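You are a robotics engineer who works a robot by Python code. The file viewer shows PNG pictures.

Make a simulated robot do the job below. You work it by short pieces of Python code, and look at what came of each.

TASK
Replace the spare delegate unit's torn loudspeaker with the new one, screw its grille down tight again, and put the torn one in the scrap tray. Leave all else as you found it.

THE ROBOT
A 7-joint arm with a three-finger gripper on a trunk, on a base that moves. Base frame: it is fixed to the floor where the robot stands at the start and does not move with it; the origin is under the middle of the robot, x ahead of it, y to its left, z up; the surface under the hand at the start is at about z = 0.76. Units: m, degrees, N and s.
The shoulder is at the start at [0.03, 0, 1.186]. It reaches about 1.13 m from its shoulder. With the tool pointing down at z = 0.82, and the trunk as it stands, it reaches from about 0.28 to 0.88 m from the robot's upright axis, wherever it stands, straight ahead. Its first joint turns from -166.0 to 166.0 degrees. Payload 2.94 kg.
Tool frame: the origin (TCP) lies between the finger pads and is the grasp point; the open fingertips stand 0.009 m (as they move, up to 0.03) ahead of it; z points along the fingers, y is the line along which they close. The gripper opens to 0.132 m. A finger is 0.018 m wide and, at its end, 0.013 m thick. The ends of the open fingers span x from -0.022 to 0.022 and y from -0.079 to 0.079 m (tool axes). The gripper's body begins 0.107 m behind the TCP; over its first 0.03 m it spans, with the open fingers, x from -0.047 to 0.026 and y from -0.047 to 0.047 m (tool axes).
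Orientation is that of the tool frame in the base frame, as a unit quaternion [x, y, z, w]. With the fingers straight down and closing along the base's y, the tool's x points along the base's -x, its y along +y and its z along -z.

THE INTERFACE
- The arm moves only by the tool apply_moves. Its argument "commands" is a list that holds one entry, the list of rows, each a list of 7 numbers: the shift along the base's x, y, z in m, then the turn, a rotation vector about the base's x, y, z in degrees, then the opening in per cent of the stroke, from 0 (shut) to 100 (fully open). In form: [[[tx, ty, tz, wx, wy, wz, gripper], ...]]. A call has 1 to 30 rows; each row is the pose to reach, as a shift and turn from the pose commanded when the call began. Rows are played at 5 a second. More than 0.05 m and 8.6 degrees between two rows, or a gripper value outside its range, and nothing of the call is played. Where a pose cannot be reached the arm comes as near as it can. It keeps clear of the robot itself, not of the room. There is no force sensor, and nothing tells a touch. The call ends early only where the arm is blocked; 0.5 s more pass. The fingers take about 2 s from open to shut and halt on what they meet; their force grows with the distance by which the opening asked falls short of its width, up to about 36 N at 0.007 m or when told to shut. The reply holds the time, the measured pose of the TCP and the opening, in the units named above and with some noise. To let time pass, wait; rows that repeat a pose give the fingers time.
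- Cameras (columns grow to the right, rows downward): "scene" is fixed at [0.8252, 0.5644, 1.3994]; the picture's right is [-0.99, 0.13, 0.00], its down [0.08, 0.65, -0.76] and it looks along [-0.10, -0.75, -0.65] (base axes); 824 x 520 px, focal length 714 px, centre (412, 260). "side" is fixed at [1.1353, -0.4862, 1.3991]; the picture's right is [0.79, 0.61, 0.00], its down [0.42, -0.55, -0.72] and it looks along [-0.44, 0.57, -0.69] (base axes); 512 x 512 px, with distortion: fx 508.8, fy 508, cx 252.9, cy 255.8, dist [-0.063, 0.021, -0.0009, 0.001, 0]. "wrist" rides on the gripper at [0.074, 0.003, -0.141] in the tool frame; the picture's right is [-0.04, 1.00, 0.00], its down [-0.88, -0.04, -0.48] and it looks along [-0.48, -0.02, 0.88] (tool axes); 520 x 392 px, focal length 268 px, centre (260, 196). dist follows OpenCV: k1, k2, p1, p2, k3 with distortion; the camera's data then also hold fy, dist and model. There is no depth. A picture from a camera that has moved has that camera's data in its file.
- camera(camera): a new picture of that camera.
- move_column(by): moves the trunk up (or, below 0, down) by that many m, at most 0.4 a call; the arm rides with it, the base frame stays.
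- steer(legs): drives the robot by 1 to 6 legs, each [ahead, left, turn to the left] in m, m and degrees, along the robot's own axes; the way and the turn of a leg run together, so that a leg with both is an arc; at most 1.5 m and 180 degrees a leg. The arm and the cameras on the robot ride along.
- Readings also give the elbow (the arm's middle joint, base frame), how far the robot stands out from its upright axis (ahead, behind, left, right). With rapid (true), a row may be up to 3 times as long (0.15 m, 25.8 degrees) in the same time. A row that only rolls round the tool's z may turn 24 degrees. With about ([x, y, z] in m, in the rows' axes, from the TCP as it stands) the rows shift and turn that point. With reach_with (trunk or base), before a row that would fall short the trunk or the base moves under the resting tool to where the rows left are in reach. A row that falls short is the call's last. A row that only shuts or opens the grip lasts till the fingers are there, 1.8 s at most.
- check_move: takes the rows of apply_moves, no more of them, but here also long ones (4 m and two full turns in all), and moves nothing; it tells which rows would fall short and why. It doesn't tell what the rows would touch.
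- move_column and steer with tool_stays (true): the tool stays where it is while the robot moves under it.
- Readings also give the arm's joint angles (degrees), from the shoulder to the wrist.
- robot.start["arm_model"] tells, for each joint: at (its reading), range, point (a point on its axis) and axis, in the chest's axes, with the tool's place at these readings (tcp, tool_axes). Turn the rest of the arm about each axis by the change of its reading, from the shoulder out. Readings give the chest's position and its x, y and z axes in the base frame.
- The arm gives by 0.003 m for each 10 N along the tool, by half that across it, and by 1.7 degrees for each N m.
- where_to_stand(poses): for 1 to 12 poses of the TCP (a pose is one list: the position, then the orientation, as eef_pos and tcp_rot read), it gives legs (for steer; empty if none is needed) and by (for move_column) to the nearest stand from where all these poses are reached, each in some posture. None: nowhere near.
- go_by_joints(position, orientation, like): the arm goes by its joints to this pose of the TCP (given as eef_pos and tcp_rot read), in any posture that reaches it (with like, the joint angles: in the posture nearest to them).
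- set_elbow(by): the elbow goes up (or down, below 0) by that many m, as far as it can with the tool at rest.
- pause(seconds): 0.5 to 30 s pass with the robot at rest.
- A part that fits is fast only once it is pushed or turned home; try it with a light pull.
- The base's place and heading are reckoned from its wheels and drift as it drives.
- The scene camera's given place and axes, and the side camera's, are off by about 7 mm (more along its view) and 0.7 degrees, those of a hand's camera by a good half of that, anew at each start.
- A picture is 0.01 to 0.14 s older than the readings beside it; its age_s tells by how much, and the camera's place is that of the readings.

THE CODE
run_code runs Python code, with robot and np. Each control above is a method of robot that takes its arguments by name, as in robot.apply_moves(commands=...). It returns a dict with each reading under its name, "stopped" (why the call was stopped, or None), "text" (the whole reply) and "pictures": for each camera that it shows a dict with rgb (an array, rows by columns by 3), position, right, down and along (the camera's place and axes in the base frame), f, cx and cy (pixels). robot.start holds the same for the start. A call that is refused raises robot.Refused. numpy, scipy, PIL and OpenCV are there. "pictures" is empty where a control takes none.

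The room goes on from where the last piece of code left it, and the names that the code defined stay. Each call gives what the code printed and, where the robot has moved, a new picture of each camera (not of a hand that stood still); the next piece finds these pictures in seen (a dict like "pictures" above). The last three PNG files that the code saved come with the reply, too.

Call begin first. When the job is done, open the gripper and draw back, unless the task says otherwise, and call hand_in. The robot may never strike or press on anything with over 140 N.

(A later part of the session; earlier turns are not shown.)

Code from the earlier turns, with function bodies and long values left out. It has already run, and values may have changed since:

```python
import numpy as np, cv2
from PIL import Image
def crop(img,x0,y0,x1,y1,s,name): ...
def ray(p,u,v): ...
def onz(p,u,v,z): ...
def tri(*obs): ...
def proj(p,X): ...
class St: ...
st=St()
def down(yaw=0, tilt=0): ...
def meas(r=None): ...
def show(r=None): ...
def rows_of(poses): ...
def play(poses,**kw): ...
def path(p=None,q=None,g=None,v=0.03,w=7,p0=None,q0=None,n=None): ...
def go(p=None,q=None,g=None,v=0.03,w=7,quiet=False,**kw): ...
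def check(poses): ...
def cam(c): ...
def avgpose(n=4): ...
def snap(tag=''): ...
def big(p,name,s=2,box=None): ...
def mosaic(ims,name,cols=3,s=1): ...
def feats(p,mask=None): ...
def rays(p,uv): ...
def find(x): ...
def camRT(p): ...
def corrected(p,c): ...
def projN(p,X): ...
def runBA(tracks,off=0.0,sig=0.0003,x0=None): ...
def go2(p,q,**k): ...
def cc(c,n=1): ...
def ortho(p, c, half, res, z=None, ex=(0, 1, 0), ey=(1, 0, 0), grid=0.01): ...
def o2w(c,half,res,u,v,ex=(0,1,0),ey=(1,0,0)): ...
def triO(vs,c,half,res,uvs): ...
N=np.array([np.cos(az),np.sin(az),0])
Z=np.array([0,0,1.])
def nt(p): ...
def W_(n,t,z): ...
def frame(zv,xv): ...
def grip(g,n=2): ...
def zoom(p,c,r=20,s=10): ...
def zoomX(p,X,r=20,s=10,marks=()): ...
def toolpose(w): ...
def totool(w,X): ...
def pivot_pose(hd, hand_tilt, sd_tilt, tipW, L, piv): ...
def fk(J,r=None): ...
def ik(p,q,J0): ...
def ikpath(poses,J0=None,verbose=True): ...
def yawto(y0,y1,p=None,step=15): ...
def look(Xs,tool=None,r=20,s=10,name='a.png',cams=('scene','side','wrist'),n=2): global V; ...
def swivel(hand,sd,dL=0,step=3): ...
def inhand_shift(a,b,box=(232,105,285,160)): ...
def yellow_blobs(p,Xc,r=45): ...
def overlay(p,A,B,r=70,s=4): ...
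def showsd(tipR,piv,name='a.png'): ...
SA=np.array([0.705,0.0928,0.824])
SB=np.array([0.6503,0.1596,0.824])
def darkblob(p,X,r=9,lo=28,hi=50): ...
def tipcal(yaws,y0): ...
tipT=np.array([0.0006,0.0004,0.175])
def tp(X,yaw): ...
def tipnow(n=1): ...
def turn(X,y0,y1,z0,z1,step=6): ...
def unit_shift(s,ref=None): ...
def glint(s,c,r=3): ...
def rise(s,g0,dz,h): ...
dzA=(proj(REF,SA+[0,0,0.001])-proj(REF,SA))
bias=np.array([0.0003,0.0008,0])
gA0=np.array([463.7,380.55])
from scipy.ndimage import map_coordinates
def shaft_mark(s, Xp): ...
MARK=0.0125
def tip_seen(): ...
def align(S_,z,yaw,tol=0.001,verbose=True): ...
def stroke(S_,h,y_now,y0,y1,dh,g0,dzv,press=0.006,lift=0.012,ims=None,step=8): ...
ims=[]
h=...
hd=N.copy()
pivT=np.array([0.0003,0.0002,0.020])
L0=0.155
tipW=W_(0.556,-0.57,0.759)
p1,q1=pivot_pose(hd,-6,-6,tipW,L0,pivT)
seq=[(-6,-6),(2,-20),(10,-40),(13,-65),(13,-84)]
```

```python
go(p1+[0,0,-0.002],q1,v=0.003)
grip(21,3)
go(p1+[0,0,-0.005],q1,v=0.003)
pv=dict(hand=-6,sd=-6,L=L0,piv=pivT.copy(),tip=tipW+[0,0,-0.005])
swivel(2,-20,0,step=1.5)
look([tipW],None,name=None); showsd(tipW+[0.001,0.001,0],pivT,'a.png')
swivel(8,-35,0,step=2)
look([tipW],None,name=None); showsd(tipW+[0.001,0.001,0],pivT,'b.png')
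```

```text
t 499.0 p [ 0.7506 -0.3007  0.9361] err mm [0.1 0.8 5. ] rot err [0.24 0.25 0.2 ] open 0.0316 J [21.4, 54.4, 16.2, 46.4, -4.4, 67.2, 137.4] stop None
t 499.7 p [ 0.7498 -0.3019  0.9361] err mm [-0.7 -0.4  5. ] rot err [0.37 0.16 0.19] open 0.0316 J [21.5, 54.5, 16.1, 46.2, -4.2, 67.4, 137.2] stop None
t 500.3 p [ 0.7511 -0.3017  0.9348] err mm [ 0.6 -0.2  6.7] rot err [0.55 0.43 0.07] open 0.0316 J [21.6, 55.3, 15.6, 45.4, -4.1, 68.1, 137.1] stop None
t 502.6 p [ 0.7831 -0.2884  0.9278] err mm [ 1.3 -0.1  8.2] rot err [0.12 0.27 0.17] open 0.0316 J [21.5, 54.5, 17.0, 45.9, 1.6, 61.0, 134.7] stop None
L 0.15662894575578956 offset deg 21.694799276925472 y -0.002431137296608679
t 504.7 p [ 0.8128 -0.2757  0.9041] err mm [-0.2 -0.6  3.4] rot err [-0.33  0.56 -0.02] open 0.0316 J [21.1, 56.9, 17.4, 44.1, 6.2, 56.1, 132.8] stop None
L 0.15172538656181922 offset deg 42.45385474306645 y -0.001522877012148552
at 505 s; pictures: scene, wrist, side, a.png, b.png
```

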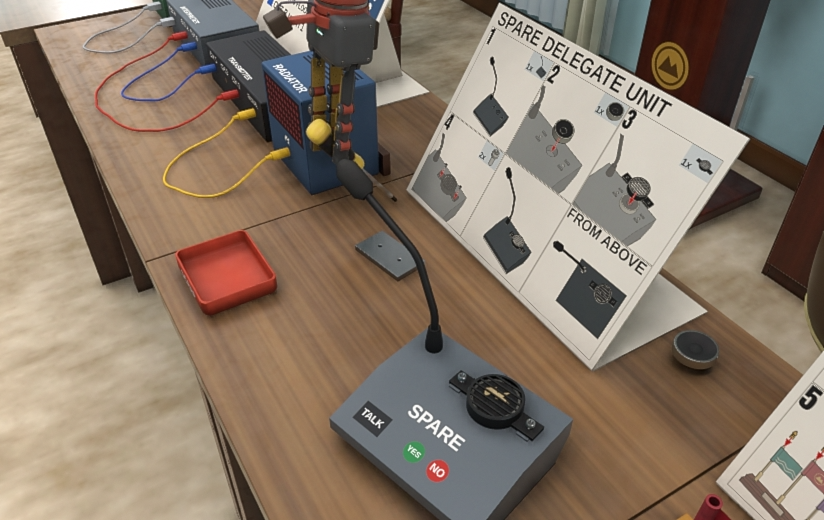

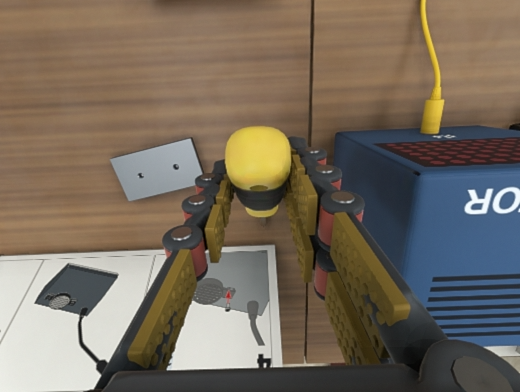

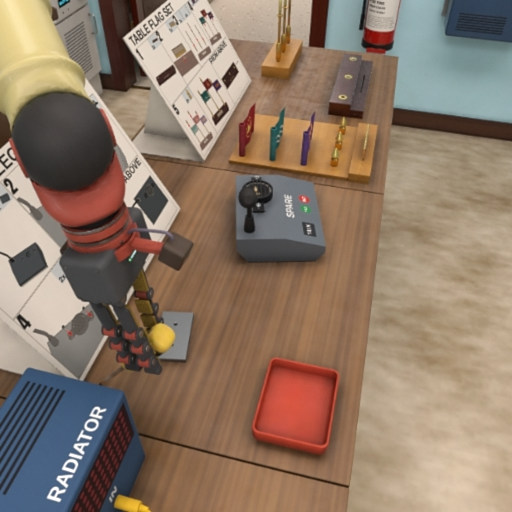

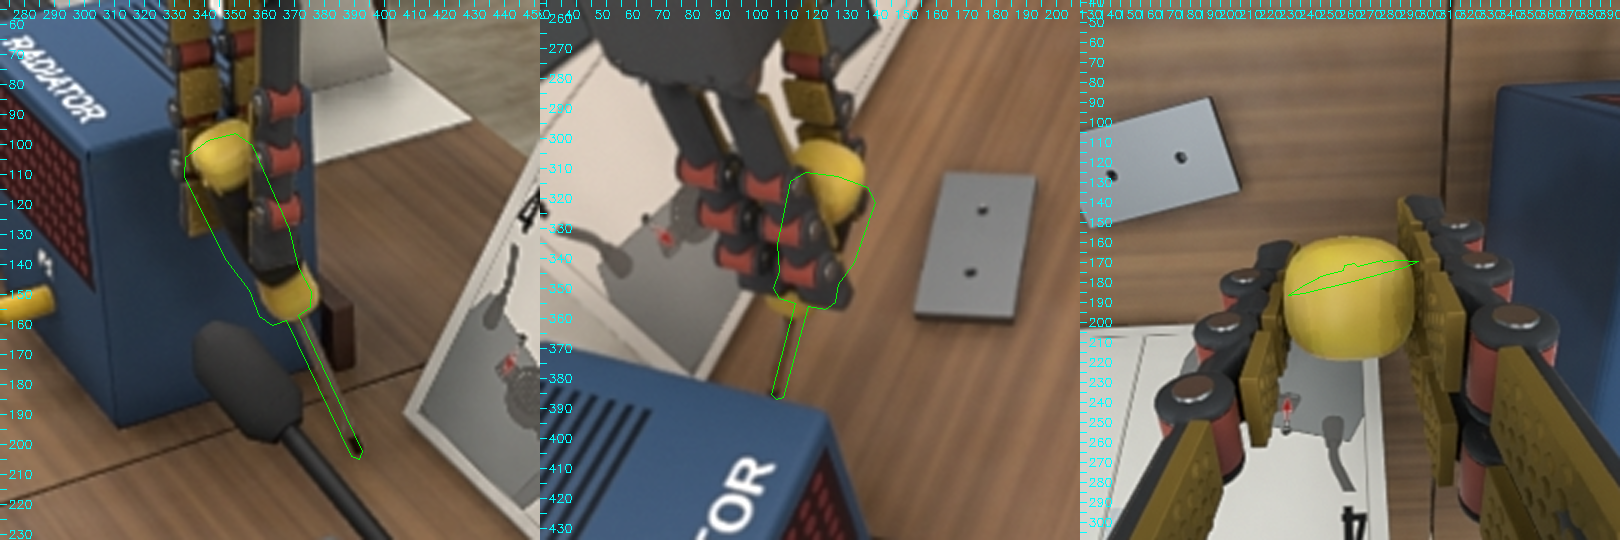

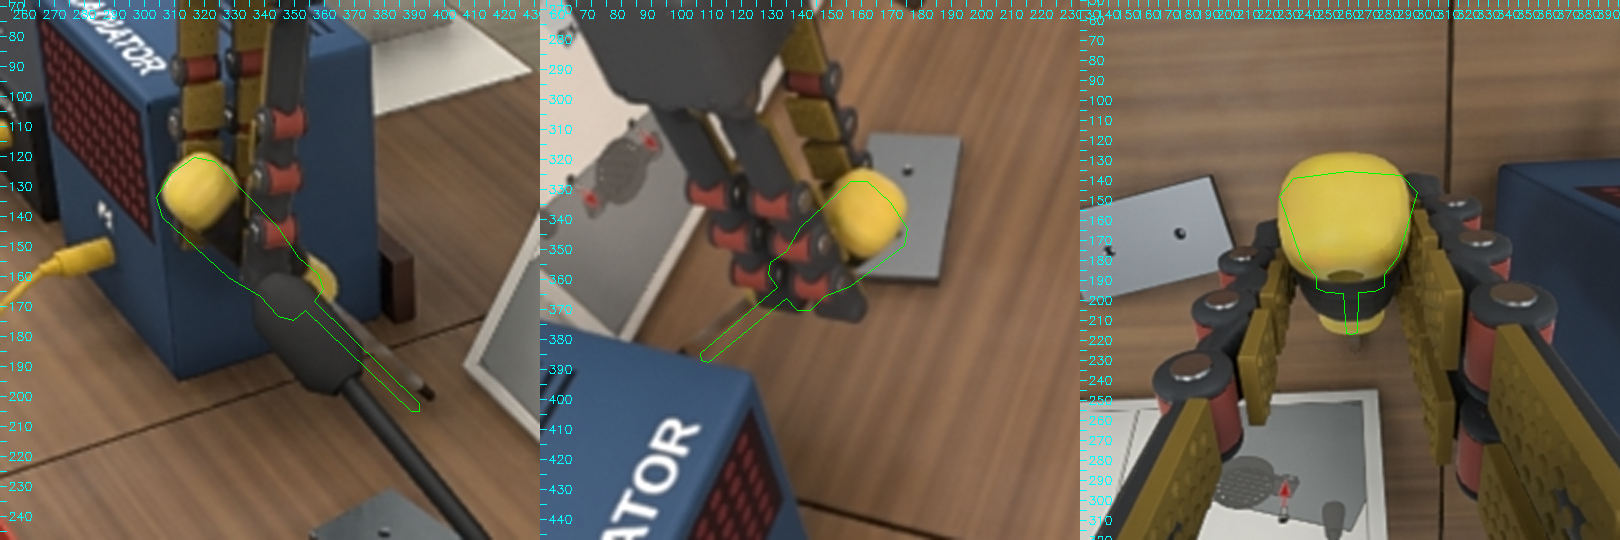

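```python
def swivel2(hand,sd,tip,step=2):
    n=max(1,int(np.ceil(max(abs(hand-pv['hand']),abs(sd-pv['sd']))/step)))
    ps=[(*pivot_pose(hd,pv['hand']+(hand-pv['hand'])*k/n,pv['sd']+(sd-pv['sd'])*k/n,pv['tip']+(tip-pv['tip'])*k/n,pv['L'],pv['piv']),st.g) for k in range(1,n+1)]
    play(ps); pv.update(hand=hand,sd=sd,tip=np.array(tip)); show()
swivel2(12,-55,tipW+[0,0,-0.001])
swivel2(13,-78,tipW+[0,0,0.001])
look([tipW],None,name=None); showsd(tipW+[0.0,0.0,0.002],pivT,'a.png')
```

```text
t 507.1 p [ 0.8462 -0.2599  0.8683] err mm [-0.6  1.   1.9] rot err [0.05 0.42 0.08] open 0.0316 J [20.3, 62.6, 16.2, 39.6, 10.1, 53.3, 131.3] stop None
t 509.7 p [ 0.8682 -0.2519  0.8123] err mm [-1.  -0.5  0.7] rot err [-0.09  0.81 -0.14] open 0.0316 J [19.3, 72.7, 12.6, 32.3, 10.4, 53.5, 132.2] stop None
L 0.15313668534998068 offset deg 90.22278304903396 y -0.0015698546852666393
at 510 s; pictures: scene, wrist, side, a.png
```

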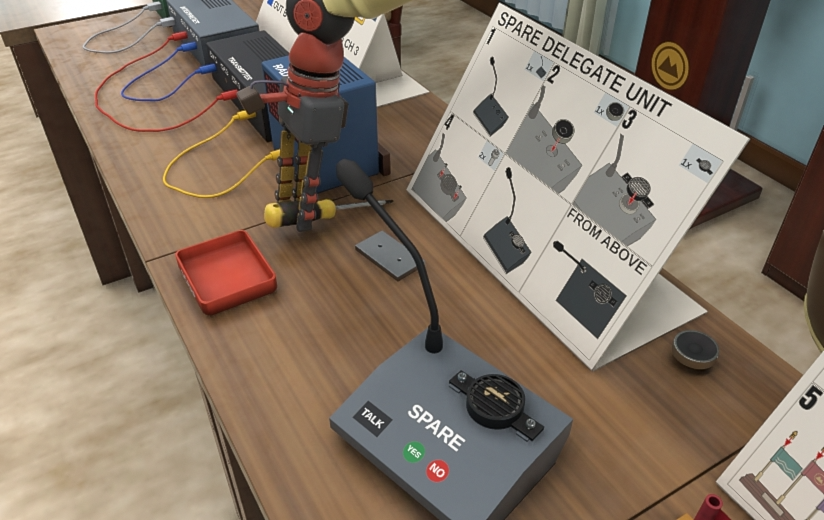

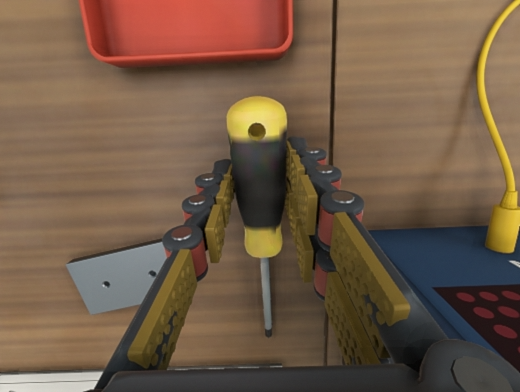

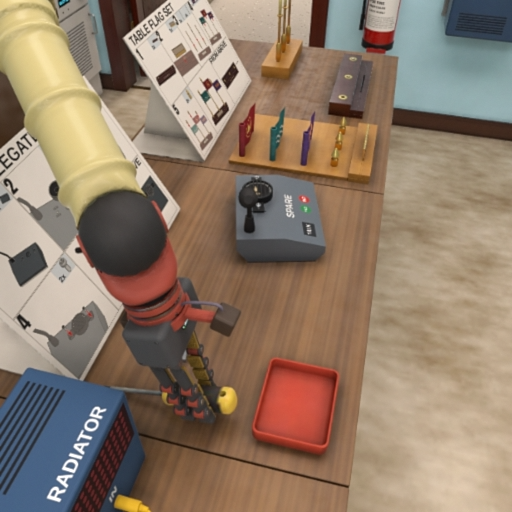

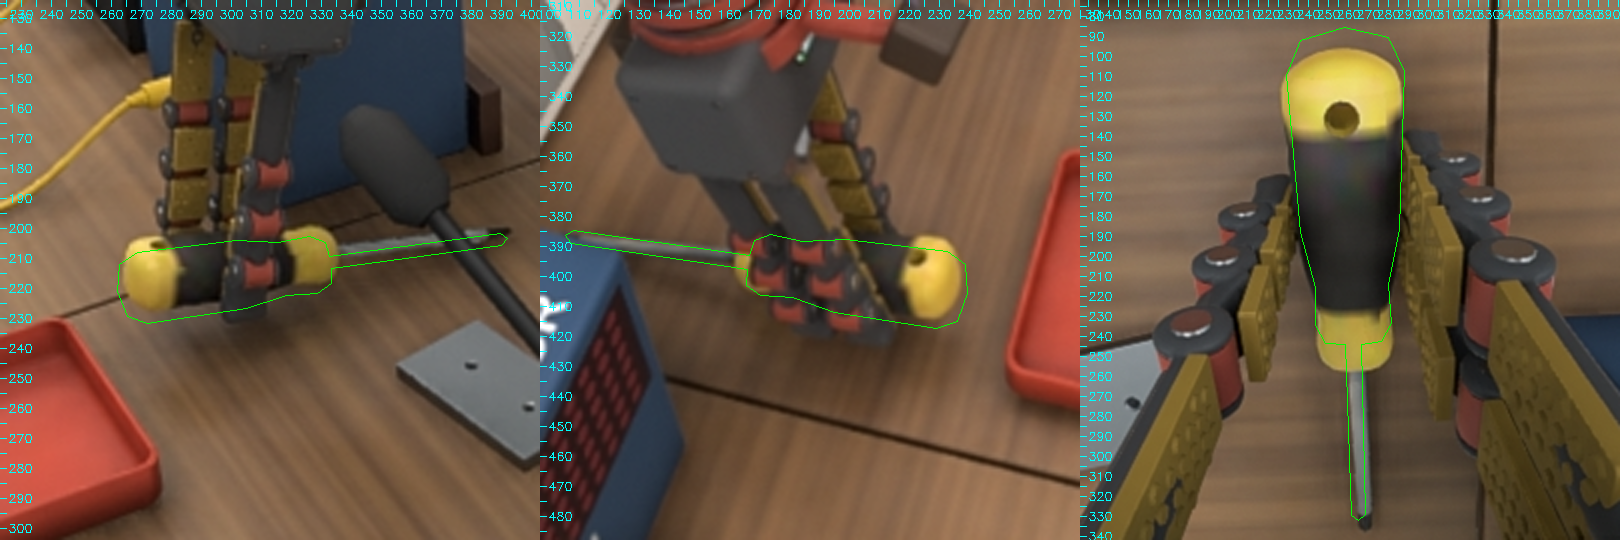

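```python
go([st.p[0]+0.002*N[0],st.p[1]+0.002*N[1],0.7932],v=0.004)
grip(25,3); grip(32,3); grip(45,3)
go(st.p+st.R.apply([0,0,-0.07]),v=0.015)
w=cc('wrist',2); s=cc('scene',2); d=cc('side',2)
mosaic([ortho(v,[0.82,-0.27,0.775],0.125,0.0005) for v in (w,s,d)],'a.png')
```

```text
t 511.2 p [ 0.8711 -0.2501  0.7957] err mm [0.1 0.5 2.5] rot err [-0.17  0.54  0.09] open 0.0316 J [19.2, 74.7, 12.2, 31.0, 10.6, 52.7, 132.2] stop None
t 512.4 p [ 0.8713 -0.2499  0.7947] err mm [0.3 0.7 1.5] rot err [-0.21  0.19 -0.04] open 0.0335 J [19.2, 74.5, 12.5, 31.3, 10.7, 52.2, 132.0] stop None
t 513.8 p [ 0.8714 -0.2498  0.7946] err mm [0.4 0.8 1.4] rot err [-0.23  0.3  -0.04] open 0.0424 J [19.2, 74.7, 12.3, 31.1, 10.7, 52.4, 132.1] stop None
t 515.2 p [ 0.8716 -0.2498  0.7952] err mm [0.6 0.8 2. ] rot err [-0.1   0.32 -0.14] open 0.0594 J [19.2, 74.9, 12.1, 31.0, 10.7, 52.7, 132.1] stop None
t 516.7 p [ 0.8548 -0.2566  0.8633] err mm [-1.7  0.2  1.9] rot err [-0.1   0.32 -0.14] open 0.0594 J [20.0, 64.1, 15.3, 38.7, 10.9, 52.6, 131.2] stop None
at 517 s; pictures: scene, wrist, side, a.png
```

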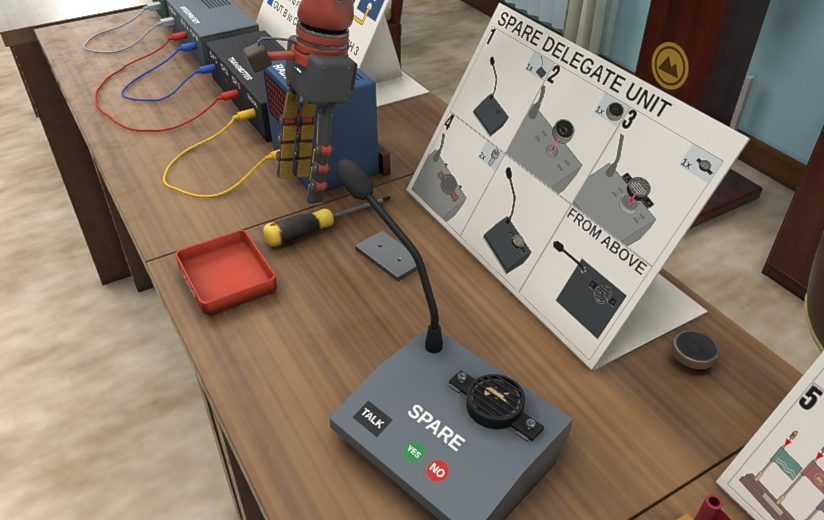

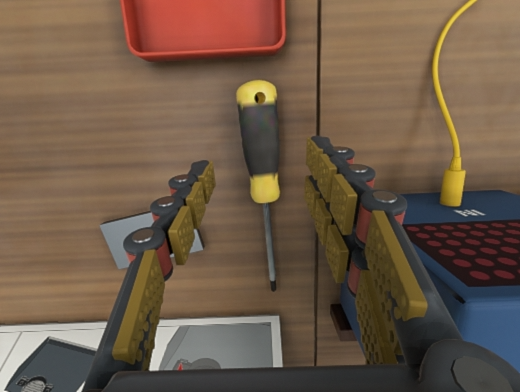

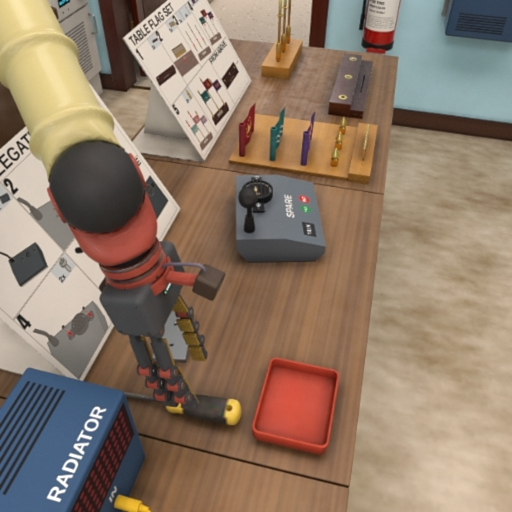

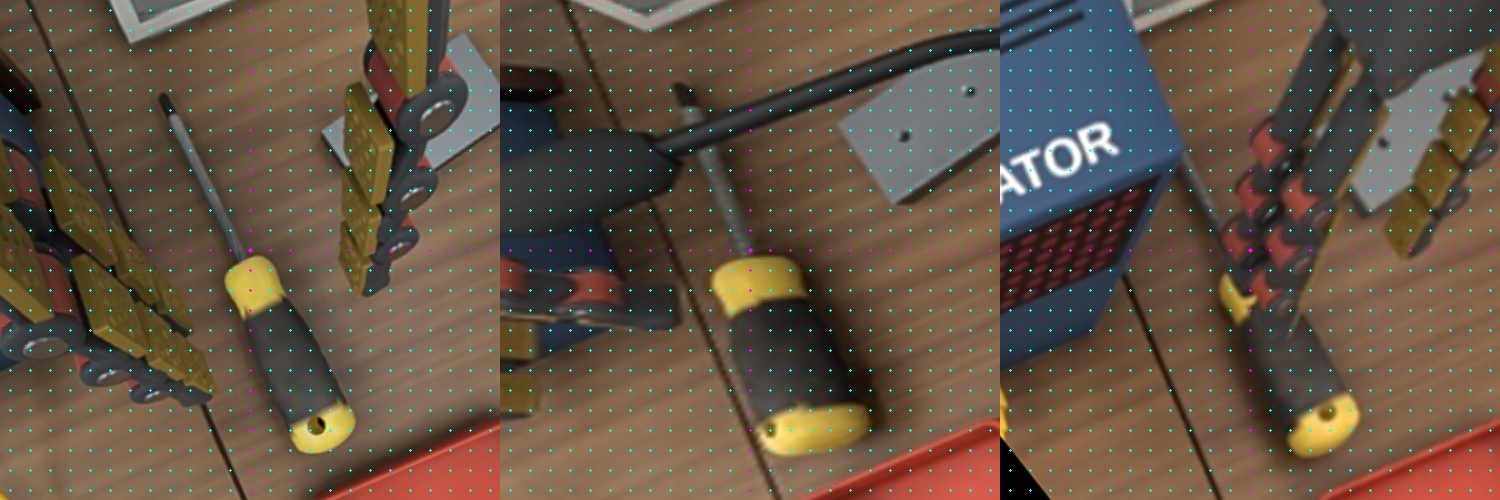

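```python
go(W_(0.63,-0.55,1.10),quiet=True)
go(W_(0.62,-0.30,1.12),down(-140),quiet=True)
G=(SA+SB)/2; ex=(SB-SA)/np.linalg.norm(SB-SA); yG=np.degrees(np.arctan2(-ex[1],-ex[0])); print(G,yG)
go([G[0],G[1],1.08],down(yG),g=60)
go([G[0],G[1],0.88],down(yG),v=0.025)
w=cc('wrist',4); WG0=w
eyG=np.cross(Z,ex)
Image.fromarray(ortho(w,[G[0],G[1],0.8197],0.07,0.00014,ex=-eyG,ey=-ex)).save('a.png')
```

```text
[0.6776 0.1262 0.824 ] -50.687247128070034
t 525.1 p [0.677  0.126  1.0808] err mm [-0.6 -0.2  0.8] rot err [-0.26 -0.01  0.12] open 0.0792 J [-11.0, 22.3, 23.5, 74.3, -0.3, 59.6, 61.7] stop None
t 527.3 p [0.6783 0.1268 0.8829] err mm [0.7 0.6 2.9] rot err [-0.36  0.04  0.12] open 0.0792 J [-11.1, 34.0, 31.0, 72.9, -0.4, 41.9, 61.9] stop None
at 527 s; pictures: scene, wrist, side, a.png
```

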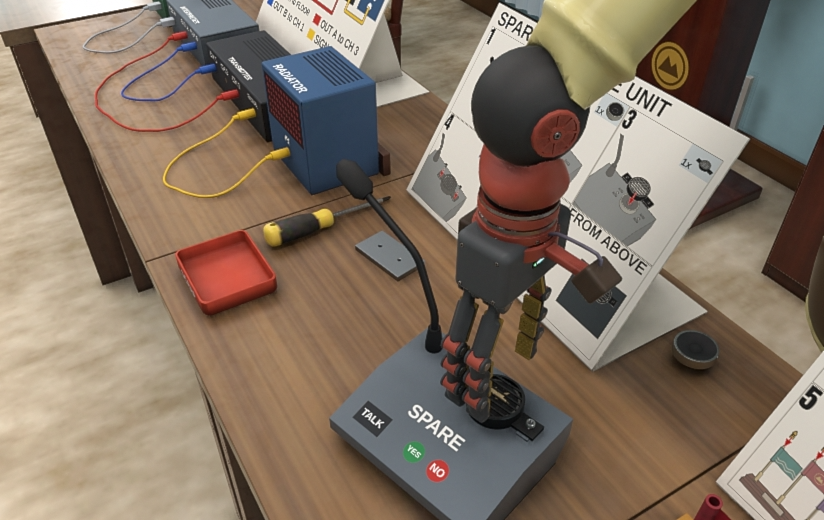

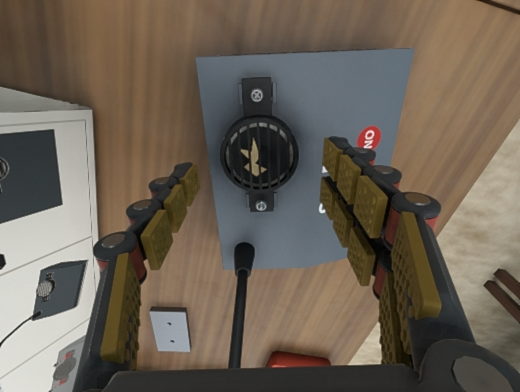

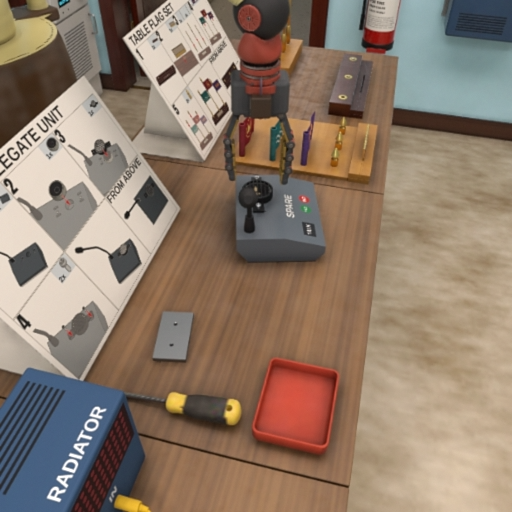

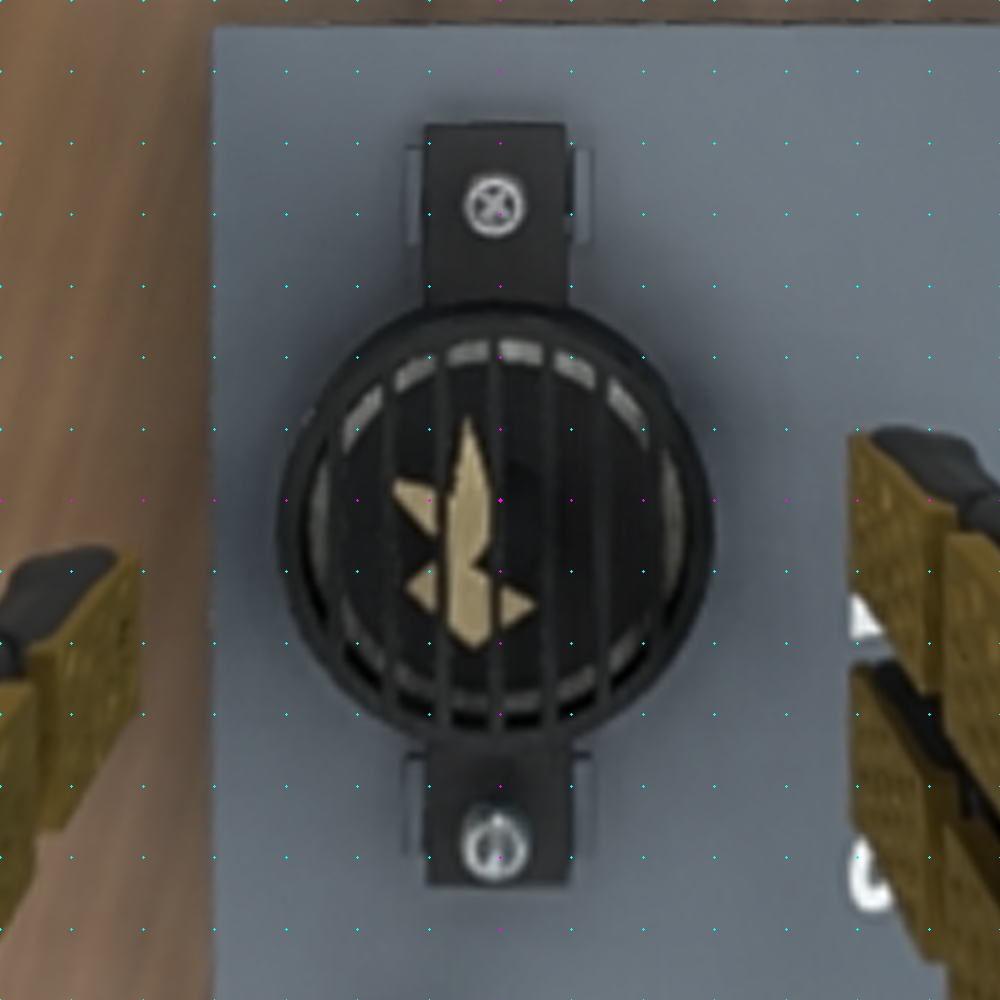

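```python
go([G[0],G[1],0.8465],down(yG),g=55,v=0.008)
grip(46,2); grip(40,4)
WG1=cc('wrist',4); SG1=cc('scene',4); PG1=st.p.copy(); print(toolpose(WG1)[0])
go([G[0],G[1],0.8545],v=0.002)
s=cc('scene',4); w=cc('wrist',4); print(unit_shift(s))
mosaic([zoom(v,(496,402),60,6)[0] for v in (SG1,s)],'a.png',cols=2); mosaic([zoom(v,(260,170),90,4)[0] for v in (WG1,w)],'b.png',cols=2)
```

```text
t 528.6 p [0.6766 0.1257 0.848 ] err mm [-1.  -0.5  1.5] rot err [-0.15 -0.05  0.12] open 0.0722 J [-11.0, 36.7, 32.0, 71.8, -0.1, 39.2, 61.6] stop None
t 529.6 p [0.6765 0.1258 0.8483] err mm [-1.1 -0.4  1.8] rot err [-0.21  0.1   0.12] open 0.0606 J [-11.0, 36.7, 32.0, 71.7, -0.2, 39.3, 61.7] stop None
t 531.2 p [0.6774 0.1252 0.8503] err mm [-0.2 -1.   3.8] rot err [-0.1   0.05  0.02] open 0.0568 J [-10.9, 36.7, 32.0, 71.8, -0.1, 39.2, 61.6] stop None
[0.6771 0.1253 0.8495]
t 532.5 p [0.6757 0.1274 0.8554] err mm [-2.   1.2  0.9] rot err [-0.16  0.2   0.02] open 0.0568 J [-11.1, 36.2, 31.8, 72.0, -0.3, 39.8, 61.9] stop None
((-0.08, -0.04, 0.995), (-0.03, -0.1, 0.992))
at 532 s; pictures: scene, wrist, side, a.png, b.png
```

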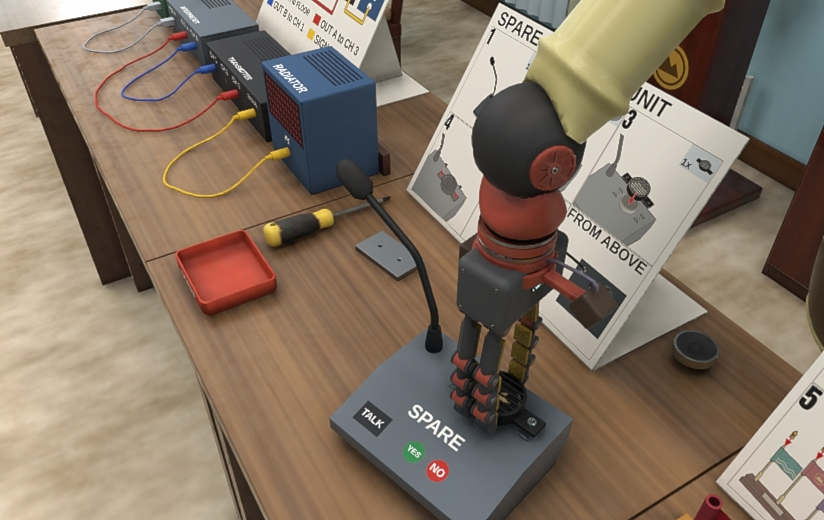

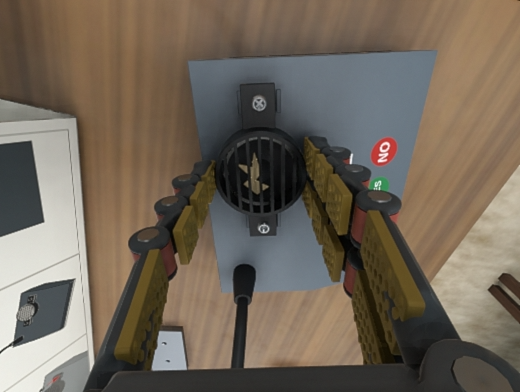

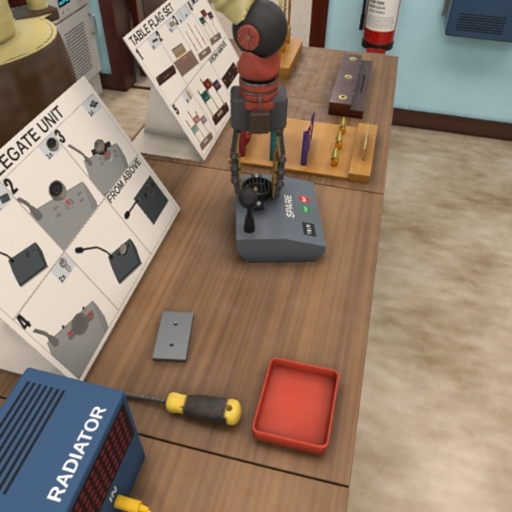

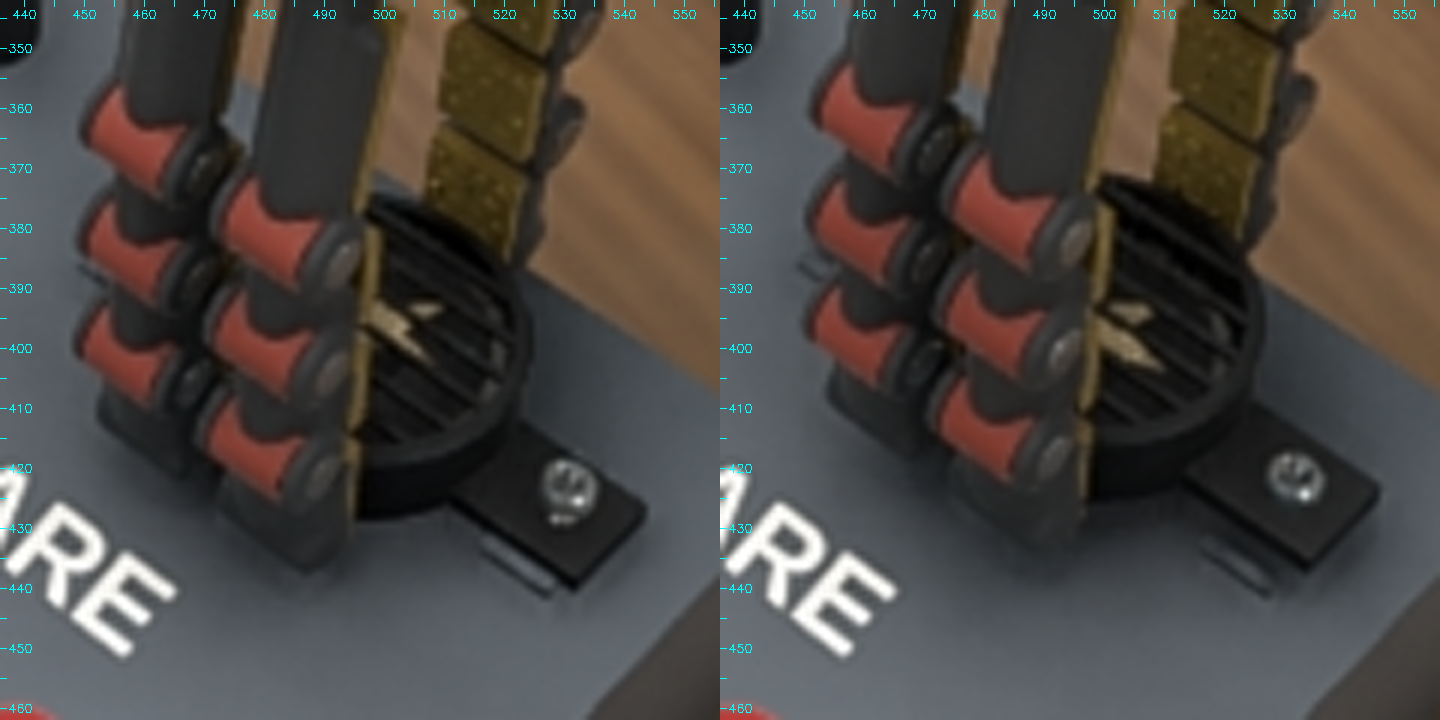

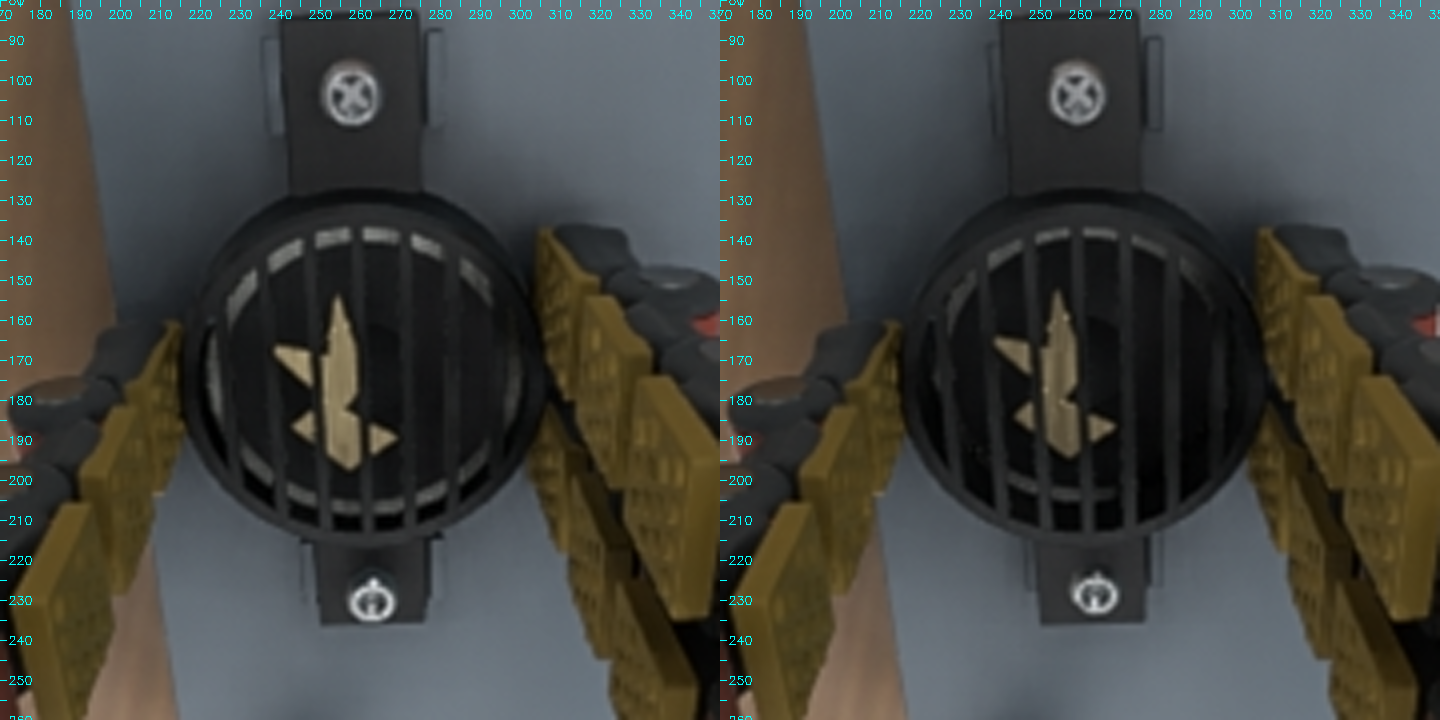

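```python
go([G[0],G[1],0.90],v=0.006)
s=cc('scene',3); Image.fromarray(zoom(s,(496,385),75,6)[0]).save('a.png')
go(W_(0.585,-0.16,0.90),v=0.012,quiet=True)
go(W_(0.590,-0.30,0.90),v=0.012,quiet=True)
PK=W_(0.592,-0.30,0.0)
go(PK+[0,0,0.82],v=0.01)
s=cc('scene',3); w=cc('wrist',3); Image.fromarray(zoom(s,proj(s,PK+[0,0,0.79]),75,6)[0]).save('b.png')
```

```text
t 534.4 p [0.6759 0.1264 0.9001] err mm [-1.8  0.2  0.1] rot err [-0.16  0.2   0.02] open 0.0568 J [-11.1, 32.4, 30.6, 73.6, -0.3, 43.2, 61.9] stop None
t 541.6 p [ 0.6618 -0.0462  0.8213] err mm [-0.3 -0.2  1.3] rot err [-0.16  0.2   0.02] open 0.0568 J [4.2, 36.1, 34.6, 74.3, -0.3, 34.8, 46.6] stop None
at 542 s; pictures: scene, wrist, side, a.png, b.png
```

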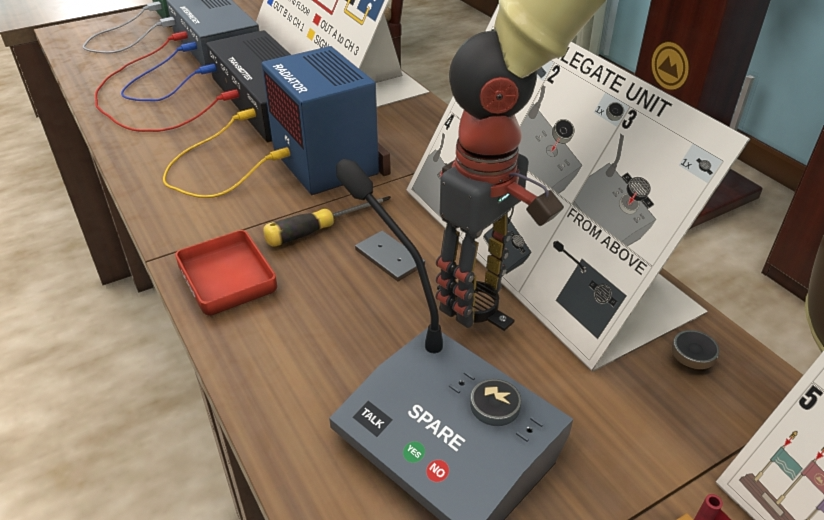

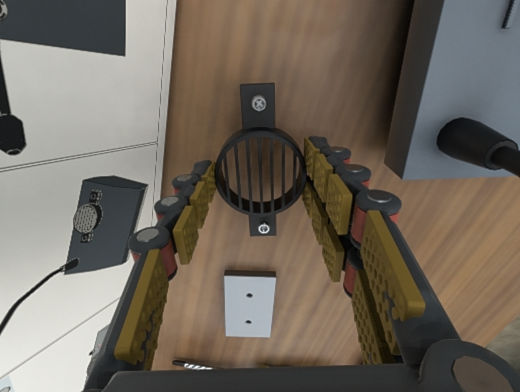

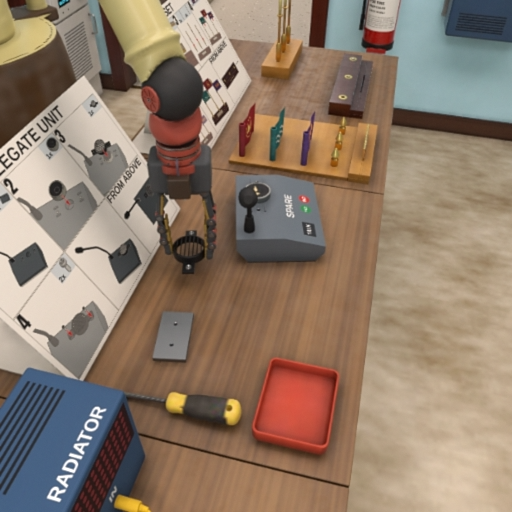

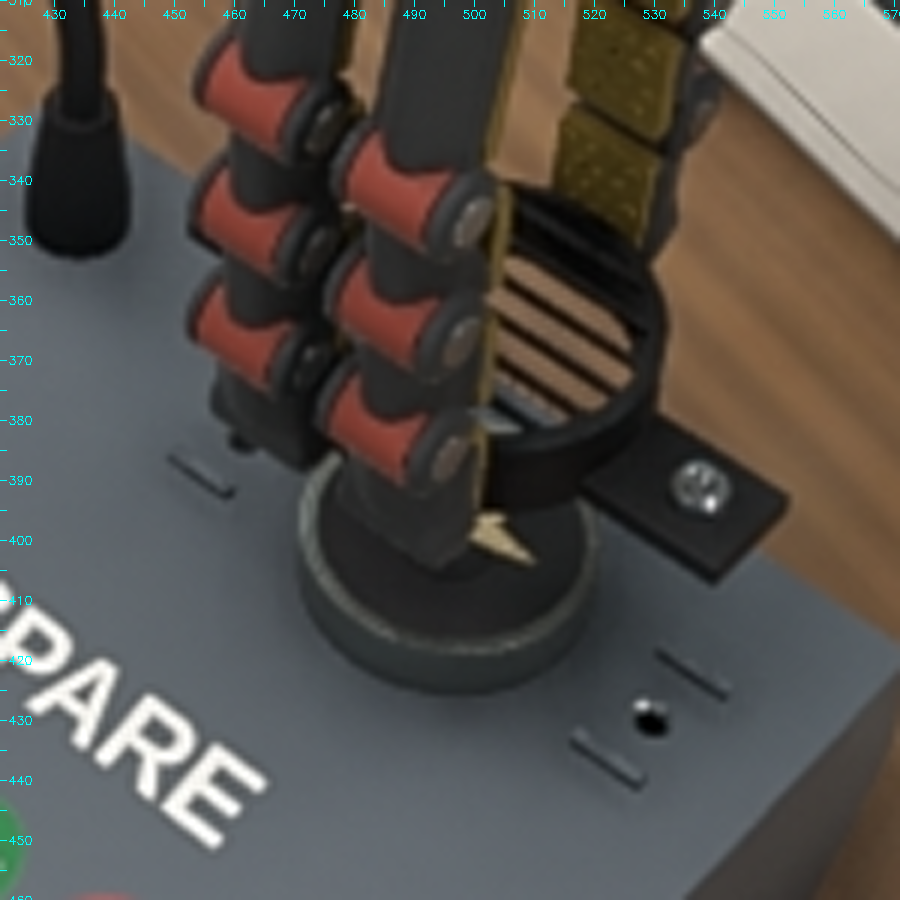

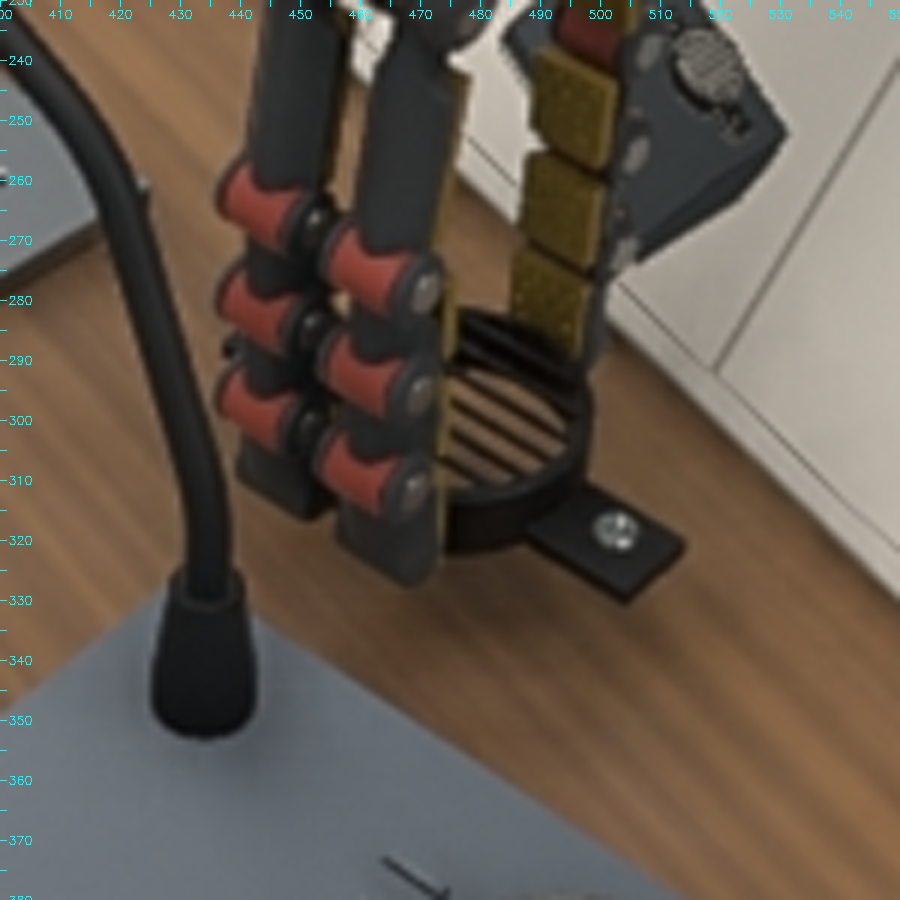

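```python
ims=[]
for z in (0.804,0.799,0.7955,0.793):
    go(PK+[0,0,z],v=0.002); s=cc('scene',3); ims.append(zoomX(s,PK+0.03*ex+[0,0,0.77],30,8))
mosaic(ims,'a.png',cols=4,s=0.8)
```

```text
t 543.6 p [ 0.661  -0.0469  0.8061] err mm [-1.1 -0.9  2.1] rot err [-0.16  0.2   0.02] open 0.0568 J [4.2, 37.3, 34.9, 73.7, -0.3, 33.8, 46.6] stop None
t 544.6 p [ 0.6608 -0.0465  0.8007] err mm [-1.3 -0.5  1.7] rot err [-0.16  0.2   0.02] open 0.0568 J [4.2, 38.0, 35.0, 73.3, -0.3, 33.4, 46.6] stop None
t 545.2 p [ 0.6611 -0.0477  0.7976] err mm [-1.  -1.7  2.1] rot err [-0.16  0.2   0.02] open 0.0568 J [4.3, 38.4, 35.0, 73.1, -0.3, 33.3, 46.5] stop None
t 545.9 p [ 0.6603 -0.046   0.794 ] err mm [-1.8 -0.   1. ] rot err [-0.16  0.2   0.02] open 0.0568 J [4.2, 38.6, 35.1, 73.0, -0.3, 33.1, 46.6] stop None
at 546 s; pictures: scene, wrist, side, a.png
```

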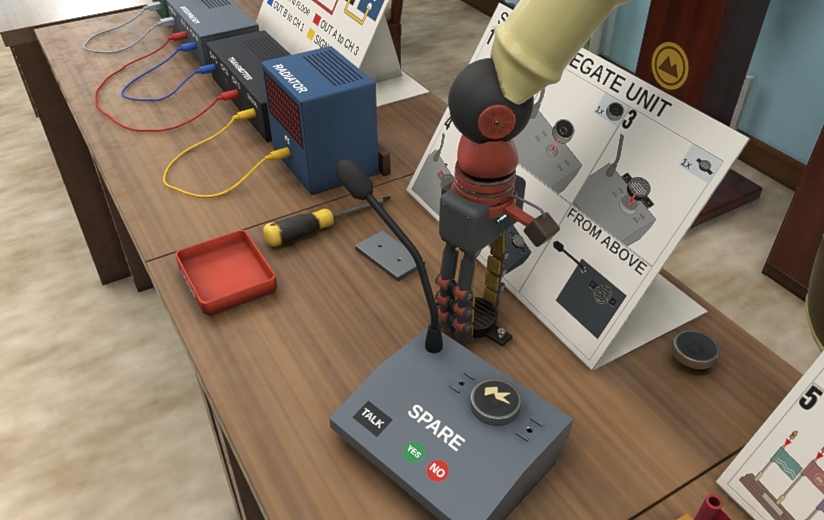

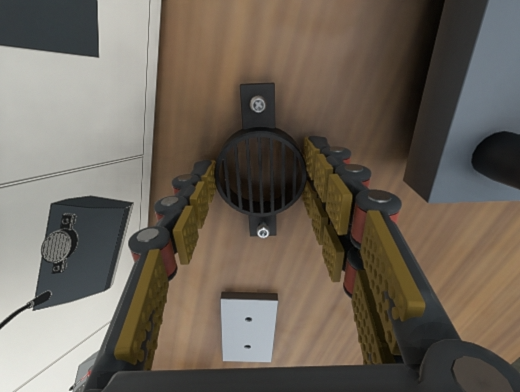

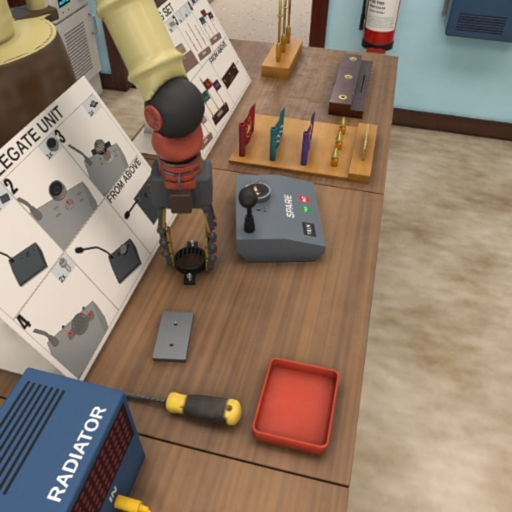

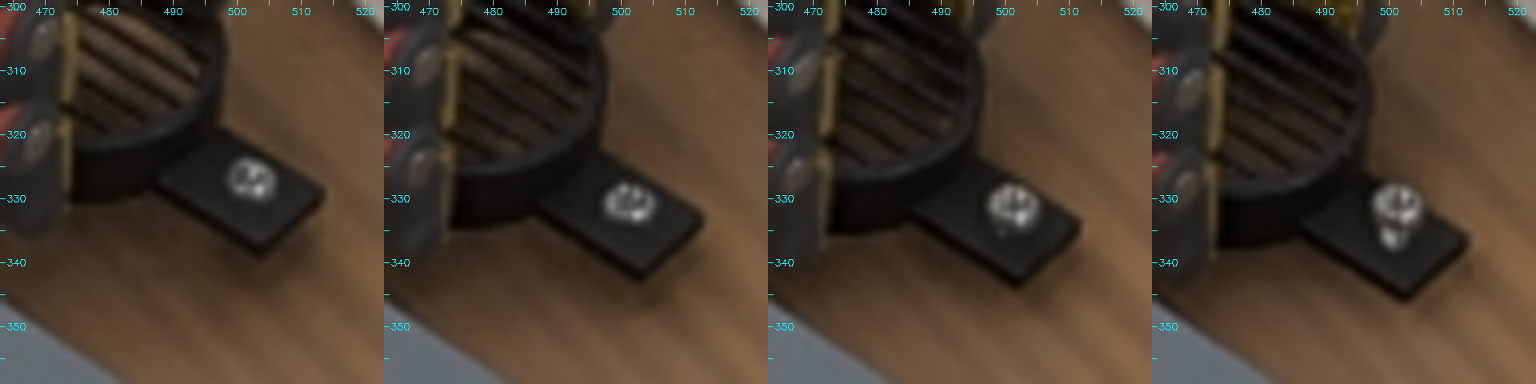

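```python
go(PK+[0,0,0.7915],v=0.001); s=cc('scene',3); ims=[zoomX(s,PK+0.0*ex+[0,0,0.77],45,8)]
WG2=cc('wrist',3); print(toolpose(WG2)[0])
grip(45,3); grip(54,3)
WG3=cc('wrist',3)
go(PK+[0,0,0.85],v=0.008)
s=cc('scene',3); ims.append(zoomX(s,PK+0.0*ex+[0,0,0.77],45,8)); mosaic(ims,'a.png',cols=2)
WG4=cc('wrist',3)
```

```text
t 546.7 p [ 0.6596 -0.0461  0.7926] err mm [-2.5 -0.1  1.1] rot err [-0.16  0.2   0.02] open 0.0568 J [4.2, 38.7, 35.2, 73.0, -0.4, 32.9, 46.7] stop None
[ 0.6605 -0.0476  0.7926]
t 547.7 p [ 0.6595 -0.0467  0.7919] err mm [-2.6 -0.7  0.4] rot err [-0.16  0.2   0.02] open 0.0587 J [4.2, 38.8, 35.2, 72.9, -0.4, 32.9, 46.7] stop None
t 548.8 p [ 0.6608 -0.0452  0.7926] err mm [-1.3  0.8  1.1] rot err [-0.35 -0.21  0.02] open 0.0708 J [4.2, 38.5, 35.4, 73.3, -0.6, 32.3, 46.9] stop None
t 551.0 p [ 0.6614 -0.0455  0.8504] err mm [-0.7  0.5  0.4] rot err [-0.35 -0.21  0.02] open 0.0708 J [4.0, 32.9, 34.1, 76.1, -0.5, 36.4, 47.0] stop None
at 551 s; pictures: scene, wrist, side, a.png
```

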